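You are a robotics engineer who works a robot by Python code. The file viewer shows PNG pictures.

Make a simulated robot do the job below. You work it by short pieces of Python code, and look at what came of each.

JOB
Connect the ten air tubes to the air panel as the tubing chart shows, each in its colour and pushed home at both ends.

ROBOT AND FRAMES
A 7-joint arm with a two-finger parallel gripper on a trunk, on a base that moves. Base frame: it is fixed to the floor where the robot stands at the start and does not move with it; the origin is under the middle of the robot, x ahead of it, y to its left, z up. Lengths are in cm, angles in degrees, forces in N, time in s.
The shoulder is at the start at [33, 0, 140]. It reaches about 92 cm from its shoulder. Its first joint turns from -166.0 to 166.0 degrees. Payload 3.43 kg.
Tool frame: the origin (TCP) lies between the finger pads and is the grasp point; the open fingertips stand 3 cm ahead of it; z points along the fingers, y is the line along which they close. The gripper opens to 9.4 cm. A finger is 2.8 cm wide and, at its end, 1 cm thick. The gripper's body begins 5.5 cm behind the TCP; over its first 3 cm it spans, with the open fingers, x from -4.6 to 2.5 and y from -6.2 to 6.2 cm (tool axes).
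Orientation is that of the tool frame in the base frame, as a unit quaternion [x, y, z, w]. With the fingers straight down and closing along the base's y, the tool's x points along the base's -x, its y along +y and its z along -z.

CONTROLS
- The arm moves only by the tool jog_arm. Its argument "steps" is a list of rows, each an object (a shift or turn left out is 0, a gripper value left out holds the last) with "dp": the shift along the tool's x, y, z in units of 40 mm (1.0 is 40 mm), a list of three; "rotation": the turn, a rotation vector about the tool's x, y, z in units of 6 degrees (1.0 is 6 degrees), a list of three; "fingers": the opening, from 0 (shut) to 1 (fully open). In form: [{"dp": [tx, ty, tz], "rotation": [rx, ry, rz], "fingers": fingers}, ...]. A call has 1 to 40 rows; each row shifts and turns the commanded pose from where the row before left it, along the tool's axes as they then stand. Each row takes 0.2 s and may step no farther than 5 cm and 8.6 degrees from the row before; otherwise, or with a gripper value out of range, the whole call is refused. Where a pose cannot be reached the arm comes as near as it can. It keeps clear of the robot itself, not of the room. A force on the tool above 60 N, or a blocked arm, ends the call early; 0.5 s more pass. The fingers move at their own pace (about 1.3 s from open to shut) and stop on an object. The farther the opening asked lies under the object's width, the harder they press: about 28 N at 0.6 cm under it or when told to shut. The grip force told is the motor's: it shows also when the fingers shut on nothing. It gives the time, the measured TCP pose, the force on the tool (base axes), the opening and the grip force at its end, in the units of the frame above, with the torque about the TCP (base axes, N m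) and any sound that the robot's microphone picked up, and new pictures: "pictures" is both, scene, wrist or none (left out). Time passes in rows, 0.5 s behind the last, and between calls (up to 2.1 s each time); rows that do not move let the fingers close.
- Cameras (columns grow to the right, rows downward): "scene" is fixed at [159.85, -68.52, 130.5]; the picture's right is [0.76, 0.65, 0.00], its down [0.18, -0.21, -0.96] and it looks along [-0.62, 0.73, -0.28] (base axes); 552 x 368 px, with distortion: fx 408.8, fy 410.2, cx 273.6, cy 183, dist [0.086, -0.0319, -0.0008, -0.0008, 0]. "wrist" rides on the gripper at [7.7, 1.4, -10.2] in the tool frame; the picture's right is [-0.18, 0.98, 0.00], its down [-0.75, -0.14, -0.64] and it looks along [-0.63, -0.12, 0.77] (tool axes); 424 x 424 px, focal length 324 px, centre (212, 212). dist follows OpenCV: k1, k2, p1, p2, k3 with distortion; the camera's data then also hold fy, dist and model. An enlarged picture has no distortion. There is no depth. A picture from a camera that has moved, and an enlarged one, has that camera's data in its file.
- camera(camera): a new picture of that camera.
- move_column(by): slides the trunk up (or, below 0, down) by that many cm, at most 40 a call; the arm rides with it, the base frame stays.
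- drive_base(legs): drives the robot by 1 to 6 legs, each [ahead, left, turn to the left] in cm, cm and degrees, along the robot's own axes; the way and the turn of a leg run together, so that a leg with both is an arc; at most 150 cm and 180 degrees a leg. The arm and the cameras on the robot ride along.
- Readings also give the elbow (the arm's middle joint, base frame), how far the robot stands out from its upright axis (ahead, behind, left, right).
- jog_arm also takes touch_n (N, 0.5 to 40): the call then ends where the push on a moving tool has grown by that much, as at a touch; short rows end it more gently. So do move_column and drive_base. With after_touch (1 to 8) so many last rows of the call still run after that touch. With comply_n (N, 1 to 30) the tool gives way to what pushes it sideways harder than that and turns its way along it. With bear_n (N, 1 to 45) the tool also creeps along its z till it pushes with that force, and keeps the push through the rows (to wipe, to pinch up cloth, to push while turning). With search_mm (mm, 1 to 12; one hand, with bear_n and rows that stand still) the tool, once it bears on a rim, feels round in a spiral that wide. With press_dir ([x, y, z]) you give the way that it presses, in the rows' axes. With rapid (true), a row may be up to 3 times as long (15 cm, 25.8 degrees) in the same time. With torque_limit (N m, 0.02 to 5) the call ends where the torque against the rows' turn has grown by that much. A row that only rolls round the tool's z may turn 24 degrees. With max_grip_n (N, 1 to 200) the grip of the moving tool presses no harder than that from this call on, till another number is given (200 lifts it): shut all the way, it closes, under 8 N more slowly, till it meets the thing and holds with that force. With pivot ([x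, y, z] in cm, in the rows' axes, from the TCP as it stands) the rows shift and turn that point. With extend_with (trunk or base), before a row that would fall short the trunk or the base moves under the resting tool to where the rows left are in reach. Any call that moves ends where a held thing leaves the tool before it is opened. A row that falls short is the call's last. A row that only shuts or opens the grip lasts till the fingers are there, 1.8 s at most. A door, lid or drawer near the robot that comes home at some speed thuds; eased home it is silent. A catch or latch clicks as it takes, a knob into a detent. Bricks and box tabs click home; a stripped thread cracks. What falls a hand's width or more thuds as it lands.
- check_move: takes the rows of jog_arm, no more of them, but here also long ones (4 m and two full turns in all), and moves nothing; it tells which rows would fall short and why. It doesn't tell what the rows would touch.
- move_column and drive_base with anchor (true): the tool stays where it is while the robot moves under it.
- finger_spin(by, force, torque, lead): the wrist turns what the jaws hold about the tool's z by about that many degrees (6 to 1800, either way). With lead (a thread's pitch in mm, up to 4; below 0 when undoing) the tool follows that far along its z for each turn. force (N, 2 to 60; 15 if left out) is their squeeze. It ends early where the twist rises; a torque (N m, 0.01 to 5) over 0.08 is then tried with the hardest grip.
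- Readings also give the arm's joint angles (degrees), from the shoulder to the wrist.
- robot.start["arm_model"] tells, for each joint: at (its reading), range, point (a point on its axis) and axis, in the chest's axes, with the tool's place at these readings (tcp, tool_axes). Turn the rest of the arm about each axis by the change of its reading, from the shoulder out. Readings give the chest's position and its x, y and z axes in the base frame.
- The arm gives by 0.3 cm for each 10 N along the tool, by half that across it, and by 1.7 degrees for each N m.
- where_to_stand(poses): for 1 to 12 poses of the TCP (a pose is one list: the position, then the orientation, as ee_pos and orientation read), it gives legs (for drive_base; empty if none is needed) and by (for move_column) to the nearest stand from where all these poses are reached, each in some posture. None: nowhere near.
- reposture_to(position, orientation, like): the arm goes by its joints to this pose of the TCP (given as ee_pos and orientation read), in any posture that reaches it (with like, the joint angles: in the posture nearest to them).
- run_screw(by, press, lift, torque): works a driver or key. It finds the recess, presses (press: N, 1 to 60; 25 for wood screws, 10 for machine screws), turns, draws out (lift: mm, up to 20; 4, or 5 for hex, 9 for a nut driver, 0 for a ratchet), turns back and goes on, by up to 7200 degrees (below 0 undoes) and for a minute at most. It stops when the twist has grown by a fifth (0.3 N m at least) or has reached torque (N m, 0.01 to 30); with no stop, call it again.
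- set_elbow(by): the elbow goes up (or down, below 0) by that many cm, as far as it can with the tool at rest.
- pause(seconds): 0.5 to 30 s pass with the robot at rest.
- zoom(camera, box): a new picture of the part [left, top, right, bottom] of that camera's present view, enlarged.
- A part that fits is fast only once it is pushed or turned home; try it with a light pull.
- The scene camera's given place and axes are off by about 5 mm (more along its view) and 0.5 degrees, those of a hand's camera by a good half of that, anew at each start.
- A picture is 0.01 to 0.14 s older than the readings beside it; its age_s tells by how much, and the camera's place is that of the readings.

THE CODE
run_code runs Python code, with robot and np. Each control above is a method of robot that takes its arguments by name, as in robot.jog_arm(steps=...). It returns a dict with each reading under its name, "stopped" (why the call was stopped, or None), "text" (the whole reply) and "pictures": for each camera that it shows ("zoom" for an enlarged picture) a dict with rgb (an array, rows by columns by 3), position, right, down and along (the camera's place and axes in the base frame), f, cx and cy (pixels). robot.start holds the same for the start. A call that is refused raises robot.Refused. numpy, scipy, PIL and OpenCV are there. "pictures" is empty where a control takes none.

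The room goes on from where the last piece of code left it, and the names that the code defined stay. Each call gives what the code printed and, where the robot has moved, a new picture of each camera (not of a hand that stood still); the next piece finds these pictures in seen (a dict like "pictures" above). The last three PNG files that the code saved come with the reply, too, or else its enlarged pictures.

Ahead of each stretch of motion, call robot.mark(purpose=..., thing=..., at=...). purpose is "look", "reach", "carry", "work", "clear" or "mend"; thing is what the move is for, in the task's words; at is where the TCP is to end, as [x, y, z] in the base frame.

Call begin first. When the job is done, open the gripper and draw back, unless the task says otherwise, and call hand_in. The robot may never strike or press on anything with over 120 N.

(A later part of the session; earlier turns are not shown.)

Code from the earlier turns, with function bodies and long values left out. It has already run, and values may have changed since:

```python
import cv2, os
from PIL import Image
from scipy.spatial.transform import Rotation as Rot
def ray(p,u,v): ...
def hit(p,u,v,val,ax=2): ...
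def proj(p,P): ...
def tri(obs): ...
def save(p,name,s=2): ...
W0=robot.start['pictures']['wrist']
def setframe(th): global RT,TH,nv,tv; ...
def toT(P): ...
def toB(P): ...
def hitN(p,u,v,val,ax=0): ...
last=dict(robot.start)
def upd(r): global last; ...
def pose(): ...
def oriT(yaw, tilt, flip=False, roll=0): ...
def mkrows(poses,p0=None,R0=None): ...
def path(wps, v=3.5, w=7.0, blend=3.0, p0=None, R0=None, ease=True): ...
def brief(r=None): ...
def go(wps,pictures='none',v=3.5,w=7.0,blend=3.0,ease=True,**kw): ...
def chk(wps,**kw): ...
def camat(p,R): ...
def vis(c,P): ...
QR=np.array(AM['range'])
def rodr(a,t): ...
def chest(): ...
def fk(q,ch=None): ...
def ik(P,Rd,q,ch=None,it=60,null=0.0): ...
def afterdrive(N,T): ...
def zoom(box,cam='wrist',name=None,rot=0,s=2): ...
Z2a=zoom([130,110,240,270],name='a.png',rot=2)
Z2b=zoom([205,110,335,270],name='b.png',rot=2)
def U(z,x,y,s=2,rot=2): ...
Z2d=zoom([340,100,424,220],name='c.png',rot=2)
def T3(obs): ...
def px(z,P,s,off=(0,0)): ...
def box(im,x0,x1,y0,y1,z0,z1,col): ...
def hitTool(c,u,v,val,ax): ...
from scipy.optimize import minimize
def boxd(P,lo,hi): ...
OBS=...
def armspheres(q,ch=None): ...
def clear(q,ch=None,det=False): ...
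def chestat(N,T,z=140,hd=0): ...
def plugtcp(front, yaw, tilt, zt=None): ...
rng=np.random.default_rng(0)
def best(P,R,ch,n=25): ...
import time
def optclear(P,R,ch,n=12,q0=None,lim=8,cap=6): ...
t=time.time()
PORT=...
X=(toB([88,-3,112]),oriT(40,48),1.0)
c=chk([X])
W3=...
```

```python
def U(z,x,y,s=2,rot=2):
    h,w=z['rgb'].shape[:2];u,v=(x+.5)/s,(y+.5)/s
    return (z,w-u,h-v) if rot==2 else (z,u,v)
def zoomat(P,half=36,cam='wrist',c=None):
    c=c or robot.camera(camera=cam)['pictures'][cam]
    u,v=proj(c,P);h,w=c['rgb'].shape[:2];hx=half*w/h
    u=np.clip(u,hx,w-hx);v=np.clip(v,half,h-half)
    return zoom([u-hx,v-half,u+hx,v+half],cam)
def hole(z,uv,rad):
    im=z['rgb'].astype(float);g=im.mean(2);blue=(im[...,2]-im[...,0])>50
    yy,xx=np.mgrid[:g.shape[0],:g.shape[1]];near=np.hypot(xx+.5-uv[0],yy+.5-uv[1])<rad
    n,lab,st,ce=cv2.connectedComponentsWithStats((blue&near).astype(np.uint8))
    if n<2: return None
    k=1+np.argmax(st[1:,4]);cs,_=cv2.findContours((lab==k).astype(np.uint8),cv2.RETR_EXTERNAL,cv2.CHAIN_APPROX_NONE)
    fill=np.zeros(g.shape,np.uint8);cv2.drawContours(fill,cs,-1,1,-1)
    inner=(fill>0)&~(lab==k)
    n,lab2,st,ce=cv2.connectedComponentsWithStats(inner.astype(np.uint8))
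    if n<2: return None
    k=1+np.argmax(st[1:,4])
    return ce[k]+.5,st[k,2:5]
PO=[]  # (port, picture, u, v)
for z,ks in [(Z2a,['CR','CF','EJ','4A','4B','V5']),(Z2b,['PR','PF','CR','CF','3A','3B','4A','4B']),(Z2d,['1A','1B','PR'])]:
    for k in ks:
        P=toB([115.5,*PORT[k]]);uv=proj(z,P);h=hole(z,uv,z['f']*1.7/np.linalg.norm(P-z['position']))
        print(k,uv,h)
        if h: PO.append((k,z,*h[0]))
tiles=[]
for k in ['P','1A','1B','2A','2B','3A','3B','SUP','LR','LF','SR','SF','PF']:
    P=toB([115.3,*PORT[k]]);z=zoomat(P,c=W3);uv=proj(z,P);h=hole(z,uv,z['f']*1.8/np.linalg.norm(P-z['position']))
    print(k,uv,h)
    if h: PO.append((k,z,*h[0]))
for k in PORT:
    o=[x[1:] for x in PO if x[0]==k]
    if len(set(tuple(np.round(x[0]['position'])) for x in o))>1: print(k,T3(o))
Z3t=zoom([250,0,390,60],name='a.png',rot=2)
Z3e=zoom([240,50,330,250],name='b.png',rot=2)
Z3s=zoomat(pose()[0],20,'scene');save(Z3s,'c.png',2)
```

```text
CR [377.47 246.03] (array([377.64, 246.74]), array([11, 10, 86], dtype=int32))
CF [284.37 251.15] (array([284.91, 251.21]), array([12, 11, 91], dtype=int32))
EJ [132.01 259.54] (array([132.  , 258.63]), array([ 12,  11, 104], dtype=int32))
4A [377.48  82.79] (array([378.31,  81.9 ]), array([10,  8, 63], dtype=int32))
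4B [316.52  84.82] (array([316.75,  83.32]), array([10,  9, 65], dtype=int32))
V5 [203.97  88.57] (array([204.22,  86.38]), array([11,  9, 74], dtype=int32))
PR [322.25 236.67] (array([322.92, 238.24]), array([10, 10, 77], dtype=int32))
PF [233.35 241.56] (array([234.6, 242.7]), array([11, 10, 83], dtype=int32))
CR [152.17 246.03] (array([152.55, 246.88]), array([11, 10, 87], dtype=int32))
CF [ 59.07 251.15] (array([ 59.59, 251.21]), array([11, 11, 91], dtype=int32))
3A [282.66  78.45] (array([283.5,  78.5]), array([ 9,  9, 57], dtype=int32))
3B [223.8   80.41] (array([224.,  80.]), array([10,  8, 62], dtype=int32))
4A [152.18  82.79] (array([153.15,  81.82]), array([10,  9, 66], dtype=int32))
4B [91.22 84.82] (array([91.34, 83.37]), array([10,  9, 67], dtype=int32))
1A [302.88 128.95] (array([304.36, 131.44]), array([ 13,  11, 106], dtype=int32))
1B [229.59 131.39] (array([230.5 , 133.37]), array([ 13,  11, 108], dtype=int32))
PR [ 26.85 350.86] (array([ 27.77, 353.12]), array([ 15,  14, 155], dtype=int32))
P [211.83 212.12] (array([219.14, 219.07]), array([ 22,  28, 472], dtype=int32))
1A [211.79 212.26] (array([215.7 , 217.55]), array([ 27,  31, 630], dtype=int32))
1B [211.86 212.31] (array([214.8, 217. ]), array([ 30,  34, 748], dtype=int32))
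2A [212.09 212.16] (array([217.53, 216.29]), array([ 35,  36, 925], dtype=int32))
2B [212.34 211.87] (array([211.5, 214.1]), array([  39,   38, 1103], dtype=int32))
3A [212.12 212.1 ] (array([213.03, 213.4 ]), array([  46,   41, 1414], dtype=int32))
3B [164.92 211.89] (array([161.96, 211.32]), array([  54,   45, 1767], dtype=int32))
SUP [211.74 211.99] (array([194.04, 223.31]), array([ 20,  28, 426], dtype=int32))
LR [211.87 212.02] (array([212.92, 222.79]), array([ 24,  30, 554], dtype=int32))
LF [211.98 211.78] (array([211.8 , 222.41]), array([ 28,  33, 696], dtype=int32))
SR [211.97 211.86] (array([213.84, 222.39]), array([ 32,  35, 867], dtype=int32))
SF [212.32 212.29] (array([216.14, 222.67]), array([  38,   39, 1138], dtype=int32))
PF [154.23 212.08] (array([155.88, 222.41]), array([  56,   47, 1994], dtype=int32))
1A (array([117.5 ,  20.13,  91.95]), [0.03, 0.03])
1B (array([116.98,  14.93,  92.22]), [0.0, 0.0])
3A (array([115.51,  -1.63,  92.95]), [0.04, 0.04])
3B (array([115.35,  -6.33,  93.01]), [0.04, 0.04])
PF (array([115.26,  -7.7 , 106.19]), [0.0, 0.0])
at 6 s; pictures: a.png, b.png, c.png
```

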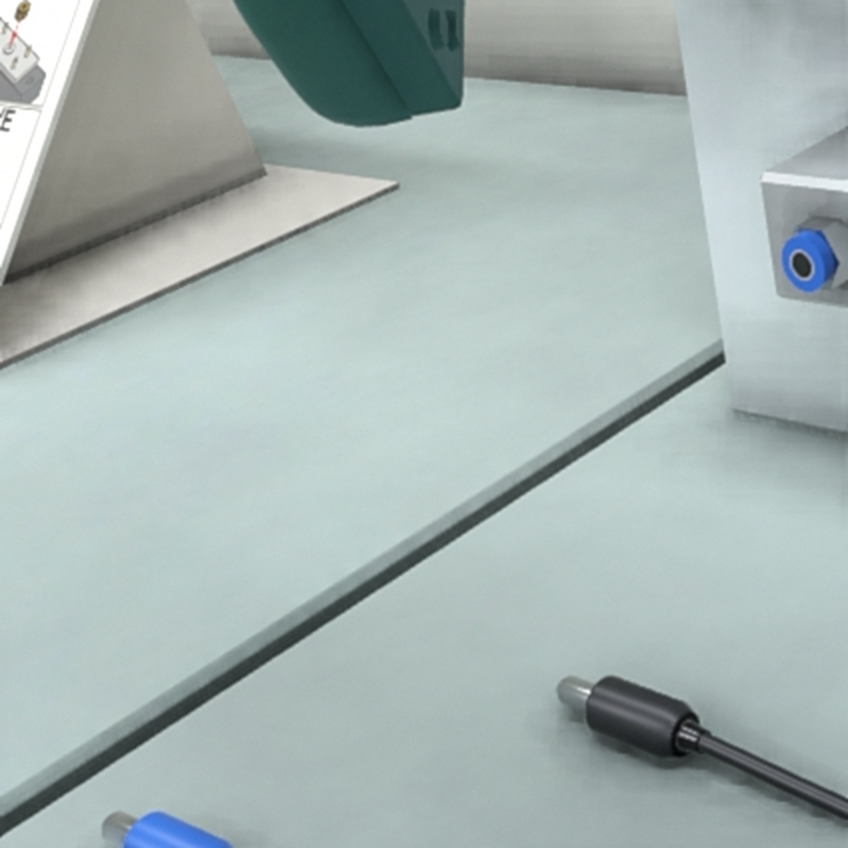

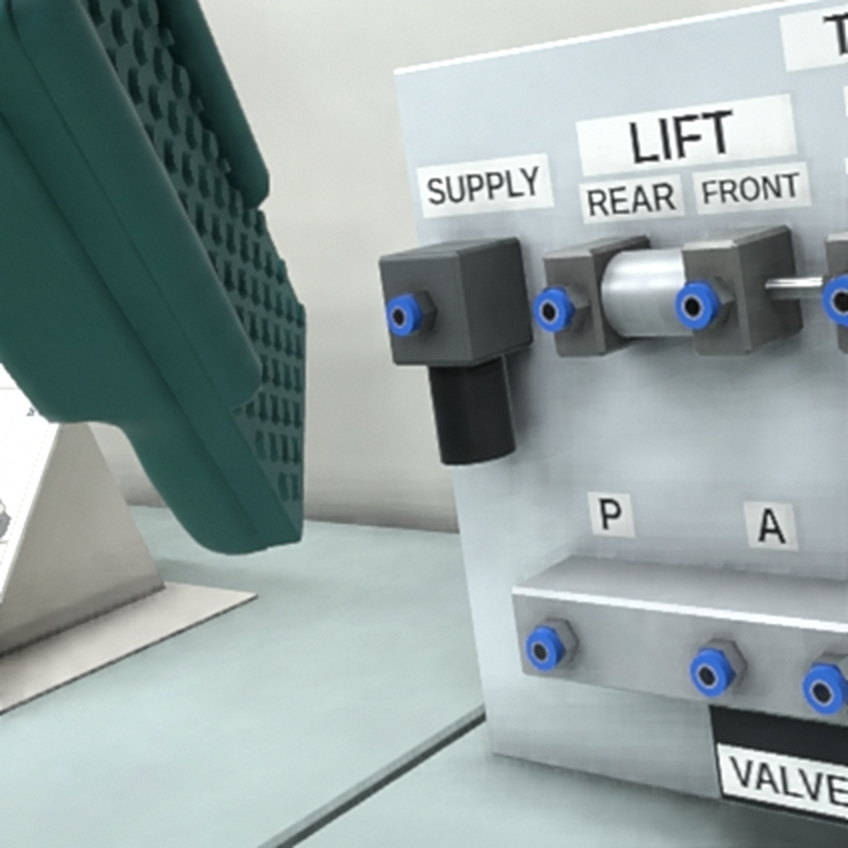

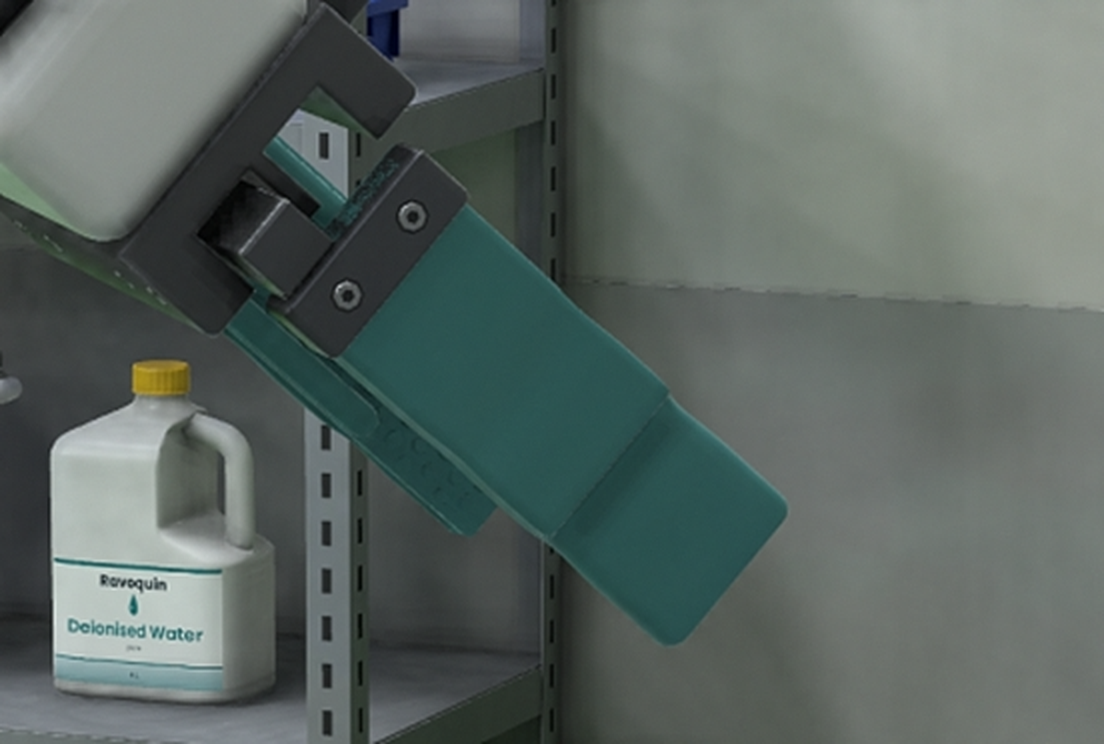

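```python
from scipy.optimize import least_squares
DEL=np.zeros(6)  # mount correction in camera axes: shift cm, turn deg
def fix(p,d=None,e=None):
    d=DEL if d is None else d
    if e is not None: d=d+e
    M=np.array([p['right'],p['down'],p['along']],float).T
    M=Rot.from_matrix(M).as_matrix()
    M2=M@Rot.from_rotvec(d[3:],degrees=True).as_matrix()
    q={k:v for k,v in p.items()};q.update(position=p['position']+M@d[:3],right=M2[:,0],down=M2[:,1],along=M2[:,2]);return q
LOW=['P','1A','1B','2A','2B','3A','3B','4A','4B','V5'];UP=['SUP','LR','LF','SR','SF','PR','PF','CR','CF','EJ'];NAMES=LOW+UP
XO=[]  # other fixed points: (name, picture, u, v)
def ports_from(x):
    th,Nl,zl,Nu,zu,Ns,Ne=x[6:13];Ts=x[13:33];Rz=Rot.from_euler('z',th,degrees=True);out={}
    for k,T in zip(NAMES,Ts):
        N=Nl if k in LOW else Ns if k=='SUP' else Ne if k=='EJ' else Nu
        out[k]=toB(np.array([115.4,0,0])+Rz.apply([N-115.4,T,zl if k in LOW else zu]))
    return out
def bundle(verbose=True):
    global DEL,PP,BX
    key=lambda z:tuple(np.round(z['position'],2))
    keys=sorted(set(key(o[1]) for o in PO+XO));xn=sorted(set(o[0] for o in XO))
    x0=np.r_[np.zeros(6),0,115.4,93,115.4,106,115.4,115.4,[PORT[k][0] for k in NAMES],np.zeros(6*len(keys)),np.ravel([tri([o[1:] for o in XO if o[0]==n])[0] for n in xn])]
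    def res(x):
        P=ports_from(x);E=x[33:33+6*len(keys)].reshape(-1,6);P.update(zip(xn,x[33+6*len(keys):].reshape(-1,3)));r=[]
        for k,z,u,v in PO+XO:
            c=fix(z,x[:6],E[keys.index(key(z))]);d=np.linalg.norm(P[k]-c['position'])
            r+=list((proj(c,P[k])-[u,v])/z['f']*d/0.025)
        return np.r_[r,x[:3]/.25,x[3:6]/.3,(E/[.05,.05,.05,.1,.1,.1]).ravel(),(x[11]-x[9])/1,(x[12]-x[9])/.5,(x[9]-x[7])/.1]
    o=least_squares(res,x0,loss='soft_l1');x=o.x;DEL=x[:6].copy();PP={k:toT(v) for k,v in ports_from(x).items()};BX=x
    sd=np.sqrt(np.diag(np.linalg.pinv(o.jac.T@o.jac)))
    if verbose:
        print('rms',np.sqrt((o.fun**2).mean()).round(2),'DEL',DEL,sd[:6]);print('th,Nl,zl,Nu,zu,Ns,Ne',x[6:13],sd[6:13]);print(dict(zip(NAMES,x[13:33].round(2).tolist())))
        print({n:toT(v) for n,v in zip(xn,x[33+6*len(keys):].reshape(-1,3))})
bundle()
for k,(x,y) in dict(tip=(558,688),front=(600,703),back=(688,735)).items(): print(k,toT(hit(*U(fix(Z3t),x,y),85.65)))
for k,(x,y) in dict(tl=(393,71),bl=(492,753)).items(): print(k,hitN(*U(fix(Z3e),x,y),120.3))
print(hitN(*U(fix(Z2a),713,2),120.3),hitN(*U(fix(Z2a),560,770),85,2),hitN(*U(fix(Z3e),492,753),85,2))
```

```text
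rms 0.18 DEL [-0.03 -0.03 -0.13 -0.02  0.05 -0.21] [0.24 0.25 0.21 0.2  0.24 0.15]
th,Nl,zl,Nu,zu,Ns,Ne [ -0.28 114.68  93.38 114.66 106.35 114.64 114.63] [0.27 0.37 0.36 0.35 0.32 0.39 0.35]
{'P': 25.69, '1A': 18.02, '1B': 13.42, '2A': 8.04, '2B': 3.44, '3A': -1.94, '3B': -6.54, '4A': -11.93, '4B': -16.52, 'V5': -24.71, 'SUP': 30.67, 'LR': 22.9, 'LF': 16.52, 'SR': 10.73, 'SF': 4.35, 'PR': -1.45, 'PF': -7.83, 'CR': -13.63, 'CF': -20.02, 'EJ': -30.2}
{}
tip [107.34  28.47  85.65]
front [107.3   26.98  85.65]
back [107.21  24.02  85.65]
tl [120.3   34.85 116.27]
bl [120.3   34.73  85.37]
[120.3  -35.3  115.82] [120.64 -29.13  85.  ] [120.88  35.33  85.  ]
at 6 s; pictures: none, as the robot has not moved
```

```python
OBS['panel']=([120,-35.6,85],[121.6,35.5,116.3]);OBS['manif']=([114.4,-27.5,86],[121,29,95.5]);OBS['cyl']=([114.4,-33,100],[121,33.5,109])
def simik(poses,q=None,ch=None,verbose=False):
    q=np.array(q if q is not None else last['joint angles'],float);worst=('',99);err=0;Q=[]
    for p,R,f in poses:
        q,e,a,pts=ik(p,R,q,ch,it=25);c=clear(q,ch,True);err=max(err,e,a);Q.append(q)
        if c[1]<worst[1]: worst=c
    Q=np.array(Q);print('worst',worst,'err',round(err,2),'qend',q.round(),'qmin',Q.min(0).round(),'qmax',Q.max(0).round(),'elbow',toT(pts[3]).round());return q
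ch=chestat(55,0,139.8);p,R=pose();p=p+toB([13.1,-5.2,0])
G=plugtcp([107.3,27,85.65],90,35);I=plugtcp([114.7,13.4,93.3],0,35)
up=np.array([0,0,7.])
q=simik(path([(G[0]+up,G[1],.3),(G[0],G[1],.3)],p0=p,R0=R),ch=ch)
q=simik(path([(G[0]+up+toB([-3,0,0]),G[1],0),(I[0]+toB([-6,0,1]),I[1],0),(I[0],I[1],0)],p0=G[0],R0=G[1]),q,ch=ch)
print(toT(G[0]),toT(I[0]))
```

```text
worst ('arm-cyl', np.float64(-2.0)) err 0.03 qend [-31.  81. 147.  50. -84. -56.  54.] qmin [ -36.   81.  116.   50.  -86.  -95. -134.] qmax [-21. 105. 147. 113. -54. -54.  54.] elbow [ 87.  17. 131.]
worst ('arm-cyl', np.float64(-1.5)) err 0.26 qend [-36.  99. 147.  85. -38. -18.  79.] qmin [-39.  83. 147.  54. -83. -58.  46.] qmax [-32. 102. 147. 100. -25. -18.  79.] elbow [ 86.  20. 142.]
[107.3   24.23  88.38] [111.93  13.4   96.03]
at 6 s; pictures: none, as the robot has not moved
```

```python
def family(P,R,ch,q3s=(30,50,70,90,110,130),sign=-1):
    Rd=R.as_matrix();out=[]
    for q3 in q3s:
        bestq=None
        for tr in range(14):
            q=np.array([rng.uniform(-70,30),rng.uniform(10,90),q3,rng.uniform(50,120),rng.uniform(-150,150),sign*rng.uniform(20,100),rng.uniform(-170,170)])
            if q3<0:q[0]*=-1
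            idx=[0,1,3,4,5,6]
            for it in range(40):
                p,Rm,pts,axs=fk(q,ch);e=np.r_[(P-p)/30,Rot.from_matrix(Rd@Rm.T).as_rotvec()]
                if np.linalg.norm(e)<1e-3:break
                J=np.vstack([np.cross(axs,p-pts).T/30,axs.T])[:,idx];dq=np.linalg.solve(J.T@J+1e-3*np.eye(6),J.T@e);dq*=min(1,.5/np.abs(dq).max());q[idx]+=np.degrees(dq)
            q=(q+180)%360-180
            if np.linalg.norm(e)<2e-3 and q[5]*sign>0 and q[3]>10 and abs(q[0])<120: bestq=q;break
        if bestq is not None: print('   ',bestq.round().astype(int),clear(bestq,ch,True),'elbow',toT(pts[3]).round(),'' if (bestq>=QR[:,0]).all() and (bestq<=QR[:,1]).all() else 'LIMIT')
for nm,(P,R) in dict(pick90=G,ins=I,up=plugtcp([114.7,17,106.3],0,20),pickm90=plugtcp([104,-24,85.65],-90,20)).items():
    for sg in(-1,1):
        print(nm,sg);family(P,R,ch,sign=sg)
```

```text
pick90 -1
    [-37  31  30  68  20 -89 100] ('arm-cyl', np.float64(1.9)) elbow [ 74.  12. 110.] 
    [-45  37  50  65   7 -90  91] ('arm-cyl', np.float64(1.9)) elbow [ 74.  15. 112.] 
    [-49  47  70  61  -9 -88  81] ('arm-cyl', np.float64(0.9)) elbow [ 76.  19. 115.] 
    [-48  58  90  57 -28 -83  70] ('arm-cyl', np.float64(-0.3)) elbow [ 79.  21. 120.] 
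    [-44  68 110  53 -48 -75  61] ('arm-cyl', np.float64(-1.2)) elbow [ 82.  21. 125.] 
    [-37  76 130  51 -67 -65  56] ('arm-cyl', np.float64(-1.7)) elbow [ 85.  19. 128.] 
pick90 1
    [ -24   29   30   58 -159   85  -94] ('arm-cyl', np.float64(1.9)) elbow [ 74.   7. 109.] 
    [ -35   31   50   60 -169   88 -100] ('arm-cyl', np.float64(1.9)) elbow [ 74.  10. 109.] LIMIT
    [ -44   36   70   63  179   90 -108] ('arm-cyl', np.float64(1.9)) elbow [ 74.  13. 111.] LIMIT
    [ -50   45   90   67  164   89 -118] ('arm-cyl', np.float64(1.9)) elbow [ 75.  18. 114.] LIMIT
    [ -50   57  110   71  146   85 -131] ('arm-cyl', np.float64(1.9)) elbow [ 77.  21. 119.] 
    [ -44   71  130   74  128   74 -144] ('arm-cyl', np.float64(1.9)) elbow [ 82.  22. 126.] 
ins -1
    [ -47   21   30   88  -20  -72 -165] ('hand-cyl', np.float64(0.0)) elbow [ 67.  10. 106.] 
    [ -59   27   50   87  -25  -69 -173] ('hand-cyl', np.float64(0.0)) elbow [ 67.  15. 108.] LIMIT
    [-67  38  70  86 -33 -64 175] ('hand-cyl', np.float64(0.0)) elbow [ 68.  20. 111.] LIMIT
    [-67  55  90  84 -42 -54 158] ('hand-cyl', np.float64(0.0)) elbow [ 70.  26. 118.] 
    [-61  74 110  83 -50 -40 137] ('hand-cyl', np.float64(0.0)) elbow [ 75.  29. 128.] 
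    [-49  89 130  83 -52 -26 113] ('hand-cyl', np.float64(0.0)) elbow [ 81.  26. 137.] 
ins 1
    [-32  17  30  94 171  74   1] ('hand-cyl', np.float64(0.0)) elbow [ 68.   6. 105.] LIMIT
    [-48  20  50  95 167  73  -6] ('hand-cyl', np.float64(0.0)) elbow [ 67.   9. 106.] LIMIT
    [-60  26  70  96 163  70 -14] ('hand-cyl', np.float64(0.0)) elbow [ 67.  14. 107.] 
    [-69  38  90  97 158  64 -29] ('hand-cyl', np.float64(0.0)) elbow [ 67.  20. 111.] 
    [-68  58 110  98 153  53 -52] ('hand-cyl', np.float64(0.0)) elbow [ 70.  27. 119.] 
    [-60  78 130  98 156  38 -82] ('hand-cyl', np.float64(0.0)) elbow [ 75.  29. 130.] 
up -1
    [ -45   40   30   87  -26 -102 -172] ('hand-panel', np.float64(5.0)) elbow [ 75.  17. 114.] LIMIT
    [-55  49  50  85 -39 -95 178] ('hand-panel', np.float64(5.0)) elbow [ 74.  22. 117.] LIMIT
    [-61  61  70  83 -54 -84 168] ('hand-panel', np.float64(5.0)) elbow [ 74.  27. 123.] 
    [-62  76  90  81 -70 -69 160] ('hand-panel', np.float64(5.0)) elbow [ 75.  30. 131.] 
    [-59  92 110  80 -87 -52 156] ('hand-panel', np.float64(5.0)) elbow [ 77.  30. 140.] 
    [ -52  104  130   81 -106  -36  158] ('hand-panel', np.float64(5.0)) elbow [ 80.  27. 147.] 
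up 1
    [-33  35  30  97 161 107  -4] ('hand-panel', np.float64(5.0)) elbow [ 76.  12. 111.] 
    [-47  40  50  99 150 103 -14] ('hand-panel', np.float64(5.0)) elbow [ 75.  17. 113.] 
    [-58  50  70 101 138  94 -25] ('hand-panel', np.float64(5.0)) elbow [ 73.  23. 117.] 
    [-64  67  90 103 124  79 -38] ('hand-panel', np.float64(5.0)) elbow [ 73.  29. 126.] 
    [-62  89 110 104 112  57 -50] ('hand-panel', np.float64(5.0)) elbow [ 75.  31. 138.] 
    [-53 106 130 105 104  35 -59] ('hand-panel', np.float64(5.0)) elbow [ 79.  27. 148.] 
pickm90 -1
    [  -9   27   30   69  -32  -86 -108] ('arm-cyl', np.float64(3.2)) elbow [ 75.   1. 108.] 
    [ -19   32   50   67  -42  -80 -114] ('arm-cyl', np.float64(2.5)) elbow [ 77.   4. 110.] 
    [ -24   41   70   65  -55  -72 -121] ('arm-cyl', np.float64(1.9)) elbow [ 79.   7. 113.] 
    [ -26   52   90   63  -72  -61 -126] ('arm-cyl', np.float64(1.4)) elbow [ 83.   9. 117.] 
    [ -23   64  110   63  -91  -48 -129] ('arm-cyl', np.float64(1.2)) elbow [ 87.   9. 122.] 
    [ -17   75  130   64 -115  -34 -124] ('arm-cyl', np.float64(1.5)) elbow [ 89.   7. 128.] 
pickm90 1
    [  2  23  30  82 152  90  56] ('hand-chart3', np.float64(4.5)) elbow [ 72.  -2. 107.] 
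    [-11  26  50  83 145  87  50] ('hand-chart3', np.float64(4.5)) elbow [ 73.   1. 107.] 
    [-22  32  70  84 136  81  43] ('hand-chart3', np.float64(4.4)) elbow [ 76.   5. 109.] 
    [-28  44  90  86 125  70  33] ('hand-chart3', np.float64(4.5)) elbow [ 79.   9. 113.] 
    [-27  61 110  88 112  53  23] ('hand-chart3', np.float64(4.5)) elbow [ 85.  11. 121.] 
    [-17  78 130  88  98  31  15] ('hand-chart3', np.float64(4.5)) elbow [ 90.   8. 130.]
at 6 s; pictures: none, as the robot has not moved
```

```python
G=plugtcp([107.3,27,85.65],90,38)
Pp=G[0]+toB([-13.1-2.5,5.2,12]);print(toT(Pp))
family(Pp,G[1],chest(),sign=1,q3s=(90,100,110,120))
family(G[0],G[1],ch,sign=1,q3s=(100,110,120))
print(last['robot x, y, heading'])
```

```text
[ 91.7   29.41 100.35]
    [ -59   48   90   91  165  109 -116] ('hand-table', np.float64(17.2)) elbow [ 59.  27. 115.] LIMIT
    [ -60   57  100   93  154  106 -125] ('hand-table', np.float64(17.2)) elbow [ 60.  30. 119.] 
    [ -59   68  110   95  142  101 -135] ('hand-table', np.float64(17.2)) elbow [ 62.  32. 124.] 
    [ -56   78  120   97  131   93 -144] ('hand-table', np.float64(17.2)) elbow [ 65.  33. 130.] 
    [ -50   50  100   67  158   89 -125] ('arm-cyl', np.float64(1.9)) elbow [ 76.  19. 115.] 
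    [ -49   57  110   69  149   86 -132] ('arm-cyl', np.float64(1.9)) elbow [ 77.  21. 118.] 
    [ -47   63  120   71  139   82 -139] ('arm-cyl', np.float64(1.9)) elbow [ 79.  22. 122.] 
[7.22, 7.31, 17.2]
at 6 s; pictures: none, as the robot has not moved
```

```python
qa=np.array(last['joint angles']);qb,e,a,_=ik(Pp,G[1],[-57,73,115,96,137,97,-139]);print(qb,e)
for t in np.linspace(0,1,11):
    q=qa+(qb-qa)*t;p,R,pts,_=fk(q);print(round(t,1),toT(p),clear(q,None,True))
```

```text
[ -57.74   72.74  114.75   96.1   136.63   97.23 -139.61] 0.004354848665699332
0.0 [ 87.96  -3.05 112.02] ('hand-chart5', np.float64(19.6))
0.1 [ 94.71  -7.4  110.17] ('hand-chart5', np.float64(16.6))
0.2 [ 99.05 -11.69 110.68] ('hand-chart5', np.float64(14.5))
0.3 [100.31 -14.94 111.64] ('hand-chart5', np.float64(13.7))
0.4 [ 98.97 -16.27 111.26] ('hand-chart5', np.float64(14.7))
0.5 [ 96.37 -14.93 108.64] ('hand-cyl', np.float64(15.1))
0.6 [ 93.98 -10.42 104.17] ('hand-cyl', np.float64(16.0))
0.7 [92.74 -2.69 99.39] ('hand-table', np.float64(16.5))
0.8 [92.62  7.6  96.28] ('hand-table', np.float64(16.1))
0.9 [92.7  18.98 96.44] ('hand-table', np.float64(16.2))
1.0 [ 91.7   29.41 100.35] ('hand-table', np.float64(17.2))
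at 6 s; pictures: none, as the robot has not moved
```

```python
robot.mark(purpose='reach',thing='black air tube',at=G[0].tolist())
r=upd(robot.reposture_to(position=Pp.tolist(),orientation=G[1].as_quat().tolist(),like=qb.tolist()));brief(r);print(r['text'])
```

```text
stopped None | T [ 91.67  29.29 100.42] | F [-1.   -0.53  0.6 ] | grip 9.4 0.1 | q [-57.9, 72.7, 114.6, 96.4, 136.7, 97.3, -139.4] | t 11.8
time_s: 11.8
ee_pos: [78.81, 55.22, 100.42]
orientation: [0.562, 0.761, 0.193, -0.261]
contact_force: [-0.8, -0.8, 0.6]
moment: [0.02, 0.0, -0.01]
grip_width: 9.4
finger_force: 0.1
joint angles: [-57.9, 72.7, 114.6, 96.4, 136.7, 97.3, -139.4]
elbow: [50.69, 50.49, 127.24]
trunk travel left (down, up): [-59.3, 1.7]
robot x, y, heading: [7.22, 7.31, 17.2]
stands out: [89.0, 45.0, 34.9, 34.3]
chest position: [38.46, 17.37, 139.76]
chest axes: [[0.9551, 0.2962, -0.0001], [-0.2962, 0.9551, -0.0001], [0.0001, 0.0002, 1.0]]
at 12 s; pictures: scene, wrist
```

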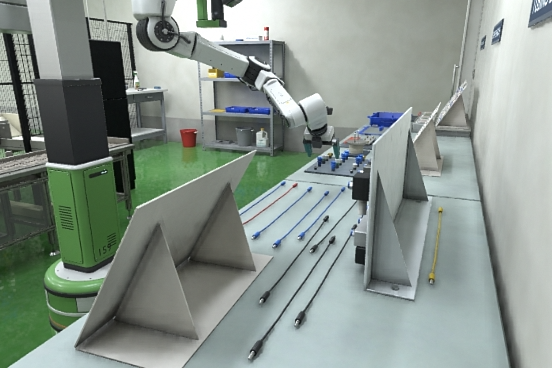

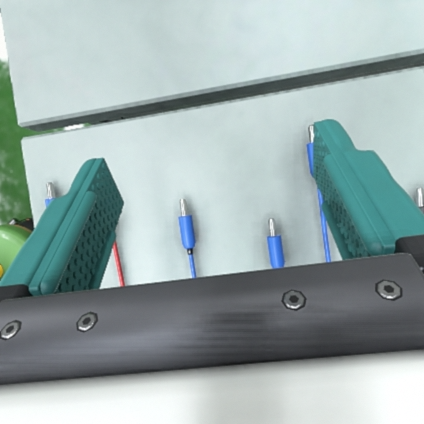

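```python
W4=robot.camera(camera='wrist')['pictures']['wrist'];P4=pose()
Z4a=zoom([170,160,310,300],name='a.png')
Z4b=zoom([280,105,424,249],name='b.png')
Z4s=zoom([240,60,375,165],'scene','c.png')
```

```text
at 12 s; pictures: a.png, b.png, c.png
```

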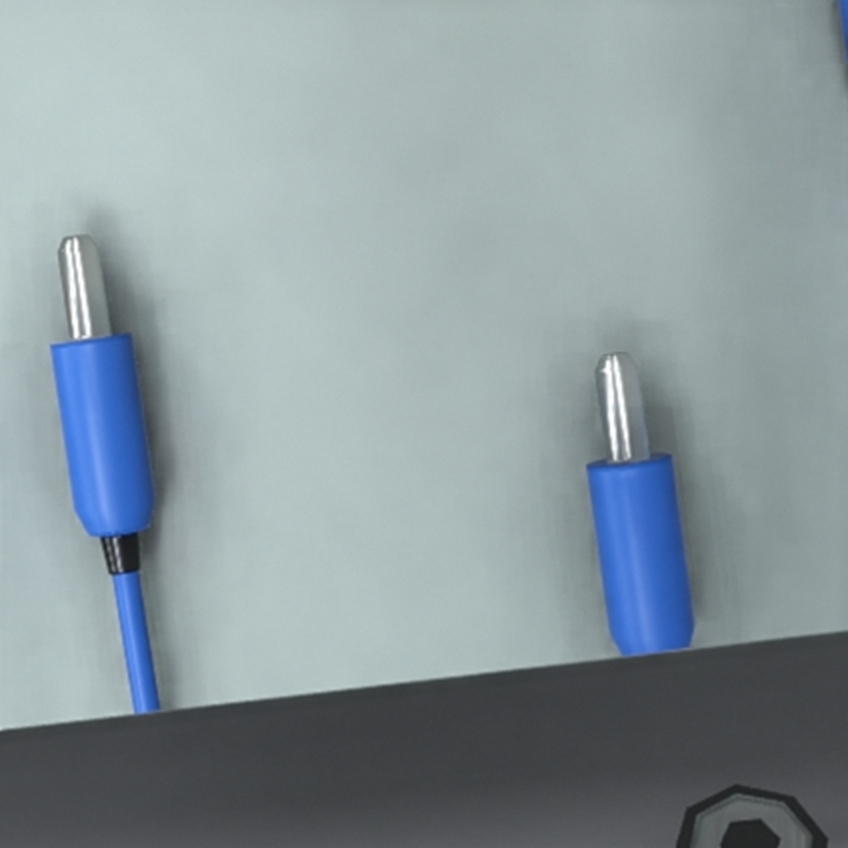

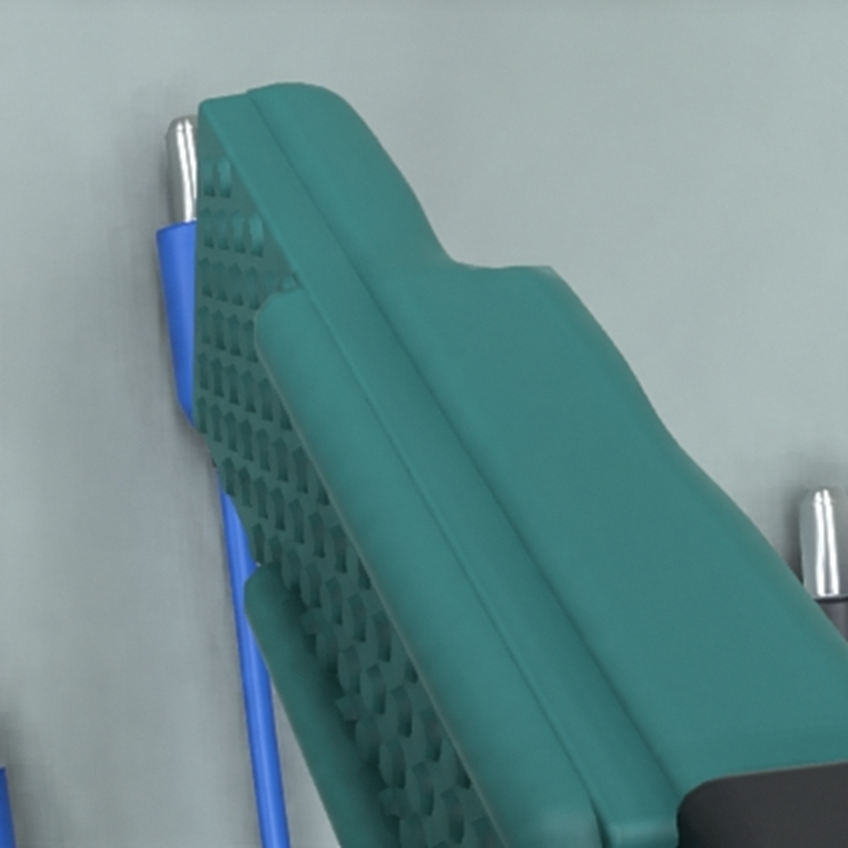

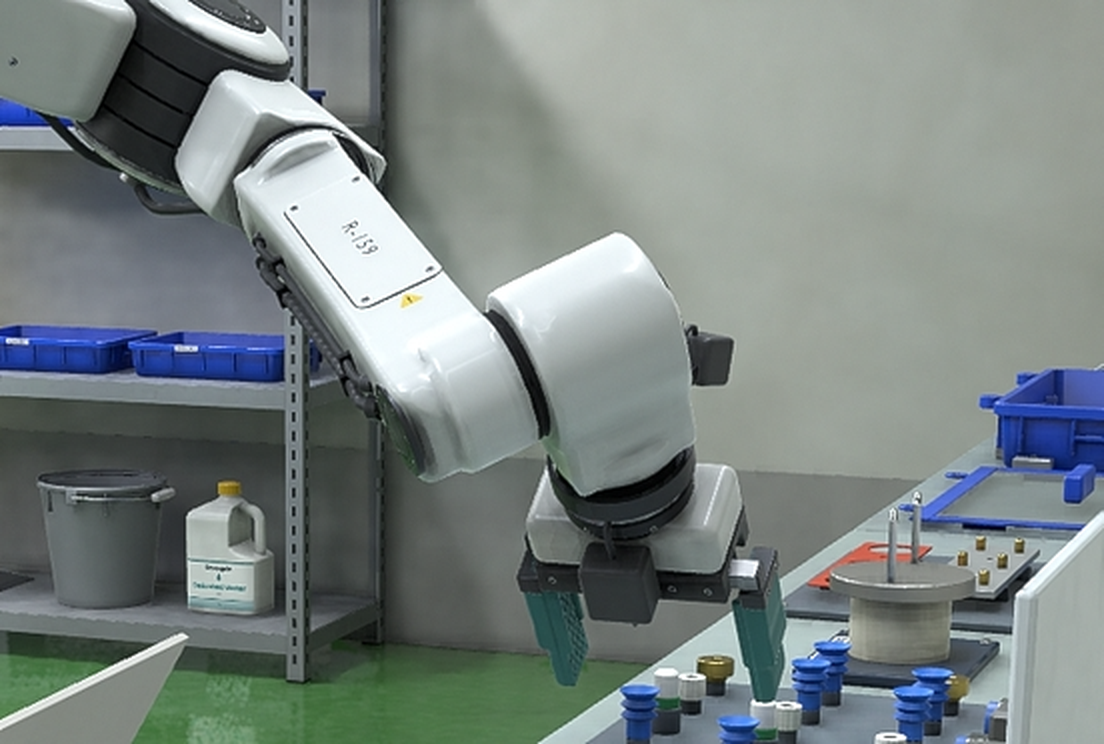

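```python
XO+=[('blk2tip',*U(Z3t,559,688)),('blk2tip',*U(Z4b,824,488,2,0)),('b4tip',*U(Z3t,103,825)),('b4tip',*U(Z4b,184,116,2,0))]
r=upd(robot.drive_base(legs=[[13.1,-5.2,0]]));brief(r);print(last['robot x, y, heading'],toT(last['chest position']))
W5=robot.camera(camera='wrist')['pictures']['wrist']
```

```text
stopped None | T [104.89  24.09 100.26] | F [-0.23  0.28  0.4 ] | grip 9.4 0.1 | q [-57.8, 72.7, 114.6, 96.4, 136.6, 97.3, -139.5] | t 13.5
[20.99, 6.67, 17.1] [ 55.15  -0.04 139.74]
at 14 s; pictures: scene, wrist
```

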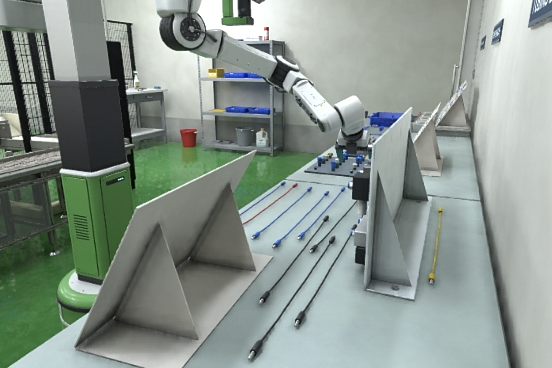

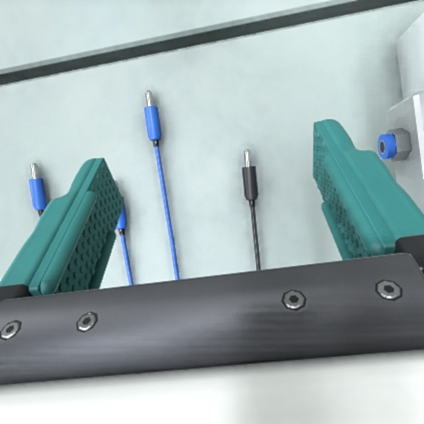

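```python
Z5a=zoom([210,138,290,218]);Z5b=zoom([112,80,192,160]);Z5c=zoom([344,106,424,186]);Z5d=zoom([0,145,80,225])
def mosaic(zs,name,s=1.5,cols=2):
    ims=[cv2.resize(np.ascontiguousarray(z['rgb'] if isinstance(z,dict) else z),None,fx=s,fy=s,interpolation=cv2.INTER_CUBIC) for z in zs]
    h=max(i.shape[0] for i in ims);w=max(i.shape[1] for i in ims);rows=(len(ims)+cols-1)//cols
    M=np.zeros((h*rows,w*min(cols,len(ims)),3),np.uint8)
    for i,im in enumerate(ims): M[(i//cols)*h:(i//cols)*h+im.shape[0],(i%cols)*w:(i%cols)*w+im.shape[1]]=im
    Image.fromarray(M).save(name)
save(Z5a,'a.png',2);save(Z5c,'b.png',2);mosaic([Z5b,Z5d],'c.png',1.5)
```

```text
at 14 s; pictures: a.png, b.png, c.png
```

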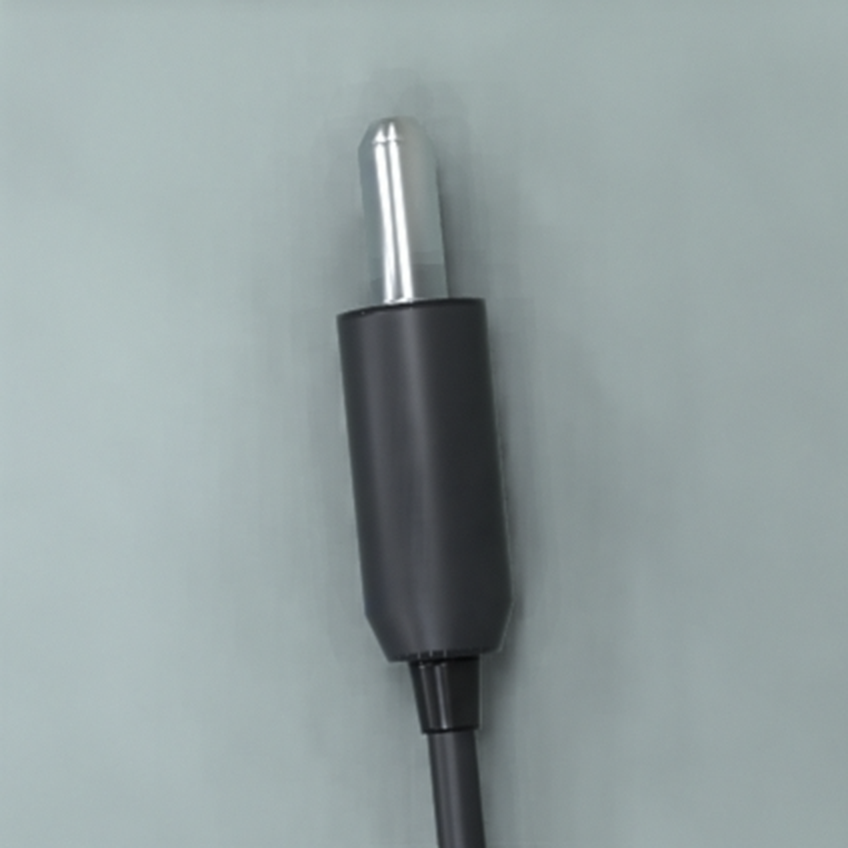

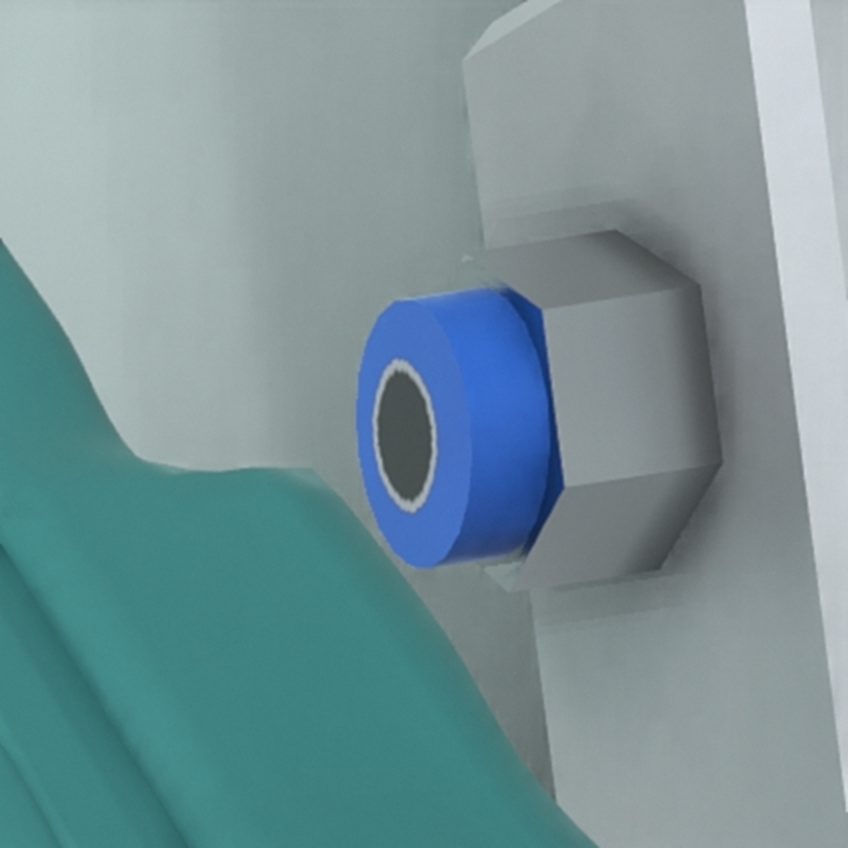

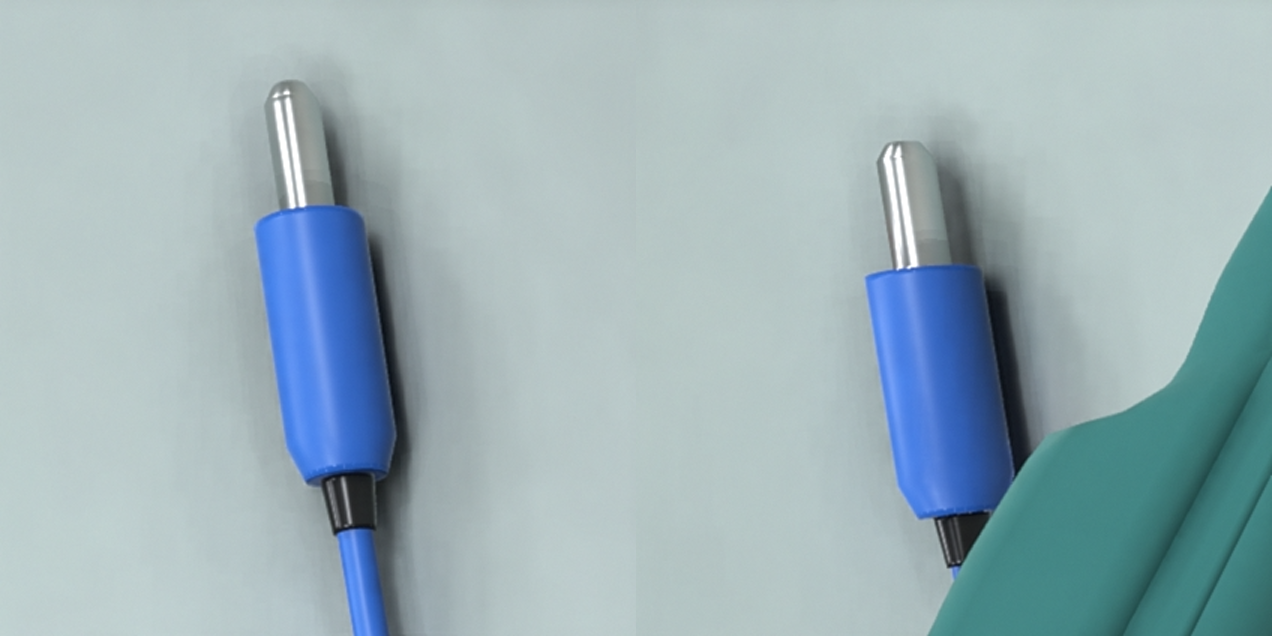

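```python
XO+=[('blk2tip',*U(Z5a,394,119,2,0)),('b4tip',*U(Z5b,288,81,1.5,0)),('b2tip',*U(Z4a,77,236,2,0)),('b2tip',*U(Z5d,903-636,142,1.5,0))]
PO.append(('P',*U(Z5c,404,436,2,0)))
bundle()
z=fix(Z5a)
for k,(x,y) in dict(tip=(394,118),fl=(337,315),fr=(486,300),cl=(365,612),cr=(513,600),bl=(389,659),br=(498,650),rl=(452,732),sl=(364,200),sr=(440,195)).items(): print(k,toT(hit(*U(z,x,y,2,0),85.65)))
p,R=pose()
print([hitTool(*U(fix(Z4b),x,y,2,0),4.7,1) for x,y in [(200,103),(192,418)]] if False else '')
c=fix(camat(p,R))
print([proj(c,p+R.apply(pt)) for pt in [(1.3,4.7,3),(-1.3,4.7,3),(1.3,-4.7,3),(-1.3,-4.7,3),(2.5,4.6,-5.5)]], 280+200/848*144,105+103/848*144,280+192/848*144,105+420/848*144)
```

```text
rms 0.29 DEL [ 0.07 -0.22 -0.29  0.17 -0.03 -0.09] [0.14 0.25 0.21 0.19 0.16 0.14]
th,Nl,zl,Nu,zu,Ns,Ne [ -0.34 114.5   92.97 114.48 105.99 114.47 114.46] [0.22 0.16 0.25 0.16 0.24 0.23 0.18]
{'P': 25.85, '1A': 18.12, '1B': 13.51, '2A': 8.11, '2B': 3.5, '3A': -1.9, '3B': -6.51, '4A': -11.9, '4B': -16.51, 'V5': -24.71, 'SUP': 30.77, 'LR': 22.98, 'LF': 16.58, 'SR': 10.78, 'SF': 4.39, 'PR': -1.41, 'PF': -7.81, 'CR': -13.62, 'CF': -20.02, 'EJ': -30.22}
{'b2tip': array([87.53, 30.17, 85.6 ]), 'b4tip': array([99.17, 34.65, 85.56]), 'blk2tip': array([106.88,  28.18,  85.54])}
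tip [106.86  28.17  85.65]
fl [106.19  26.7   85.65]
fr [107.37  26.63  85.65]
cl [106.07  24.32  85.65]
cr [107.25  24.24  85.65]
bl [106.21  23.92  85.65]
br [107.07  23.86  85.65]
rl [106.62  23.27  85.65]
sl [106.54  27.57  85.65]
sr [107.14  27.51  85.65]

[array([312.46, 124.95]), array([311.79, 174.59]), array([107.75, 159.29]), array([127.02, 202.34]), array([404.65, 248.2 ])] 313.9622641509434 122.49056603773585 312.60377358490564 176.32075471698113
at 14 s; pictures: none, as the robot has not moved
```

```python
def plugtcp(front,yaw,tilt,lead=None,h=0.52,roll=0):
    R=oriT(yaw,tilt,True,roll);a=toB([np.cos(np.radians(yaw)),np.sin(np.radians(yaw)),0]);th=np.radians(tilt)
    if lead is None: lead=np.interp(tilt,[0,20,36],[0.3,0.2,-0.2])
    upv=oriT(yaw,0,True,roll).apply([0,0,-1])
    low=toB(front)-a*(lead+2.8*np.cos(th))-upv*h
    return low-R.apply([-1.4,0,3]),R
UPV=np.array([0,0,1.])
fr=np.array([106.78,26.67,85.6]);yw=np.degrees(np.arctan2(28.17-23.27,106.86-106.62));print(yw)
G=plugtcp(fr,yw,36)
ps=path([(G[0]+UPV*5,G[1],.3),(G[0]+UPV*0.7,G[1],.3)],v=2.2)
simik(ps);c=robot.check_move(steps=mkrows(ps));print(c['text'])
robot.mark(purpose='reach',thing='black air tube',at=G[0].tolist())
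r=go([(G[0]+UPV*5,G[1],.3),(G[0]+UPV*0.7,G[1],.3)],v=2.2,pictures='wrist');print(toT(G[0]))
W6=r['pictures']['wrist']
Z6=zoom([160,90,280,210],name='a.png')
```

```text
87.19591700487778
worst ('arm-cyl', np.float64(3.1)) err 0.02 qend [ -51.   64.  120.   77.  141.   82. -137.] qmin [ -57.   64.  115.   77.  137.   82. -139.] qmax [ -51.   72.  120.   95.  141.   96. -137.] elbow [ 78.  23. 122.]
every row is in reach
stopped None | T [106.79  23.98  89.15] | F [ 0.42 -0.34 -0.4 ] | grip 2.86 0.0 | q [-51.1, 63.9, 119.3, 76.9, 141.2, 82.6, -136.7] | t 15.6
[106.65  23.98  88.33]
at 16 s; pictures: scene, wrist, a.png
```

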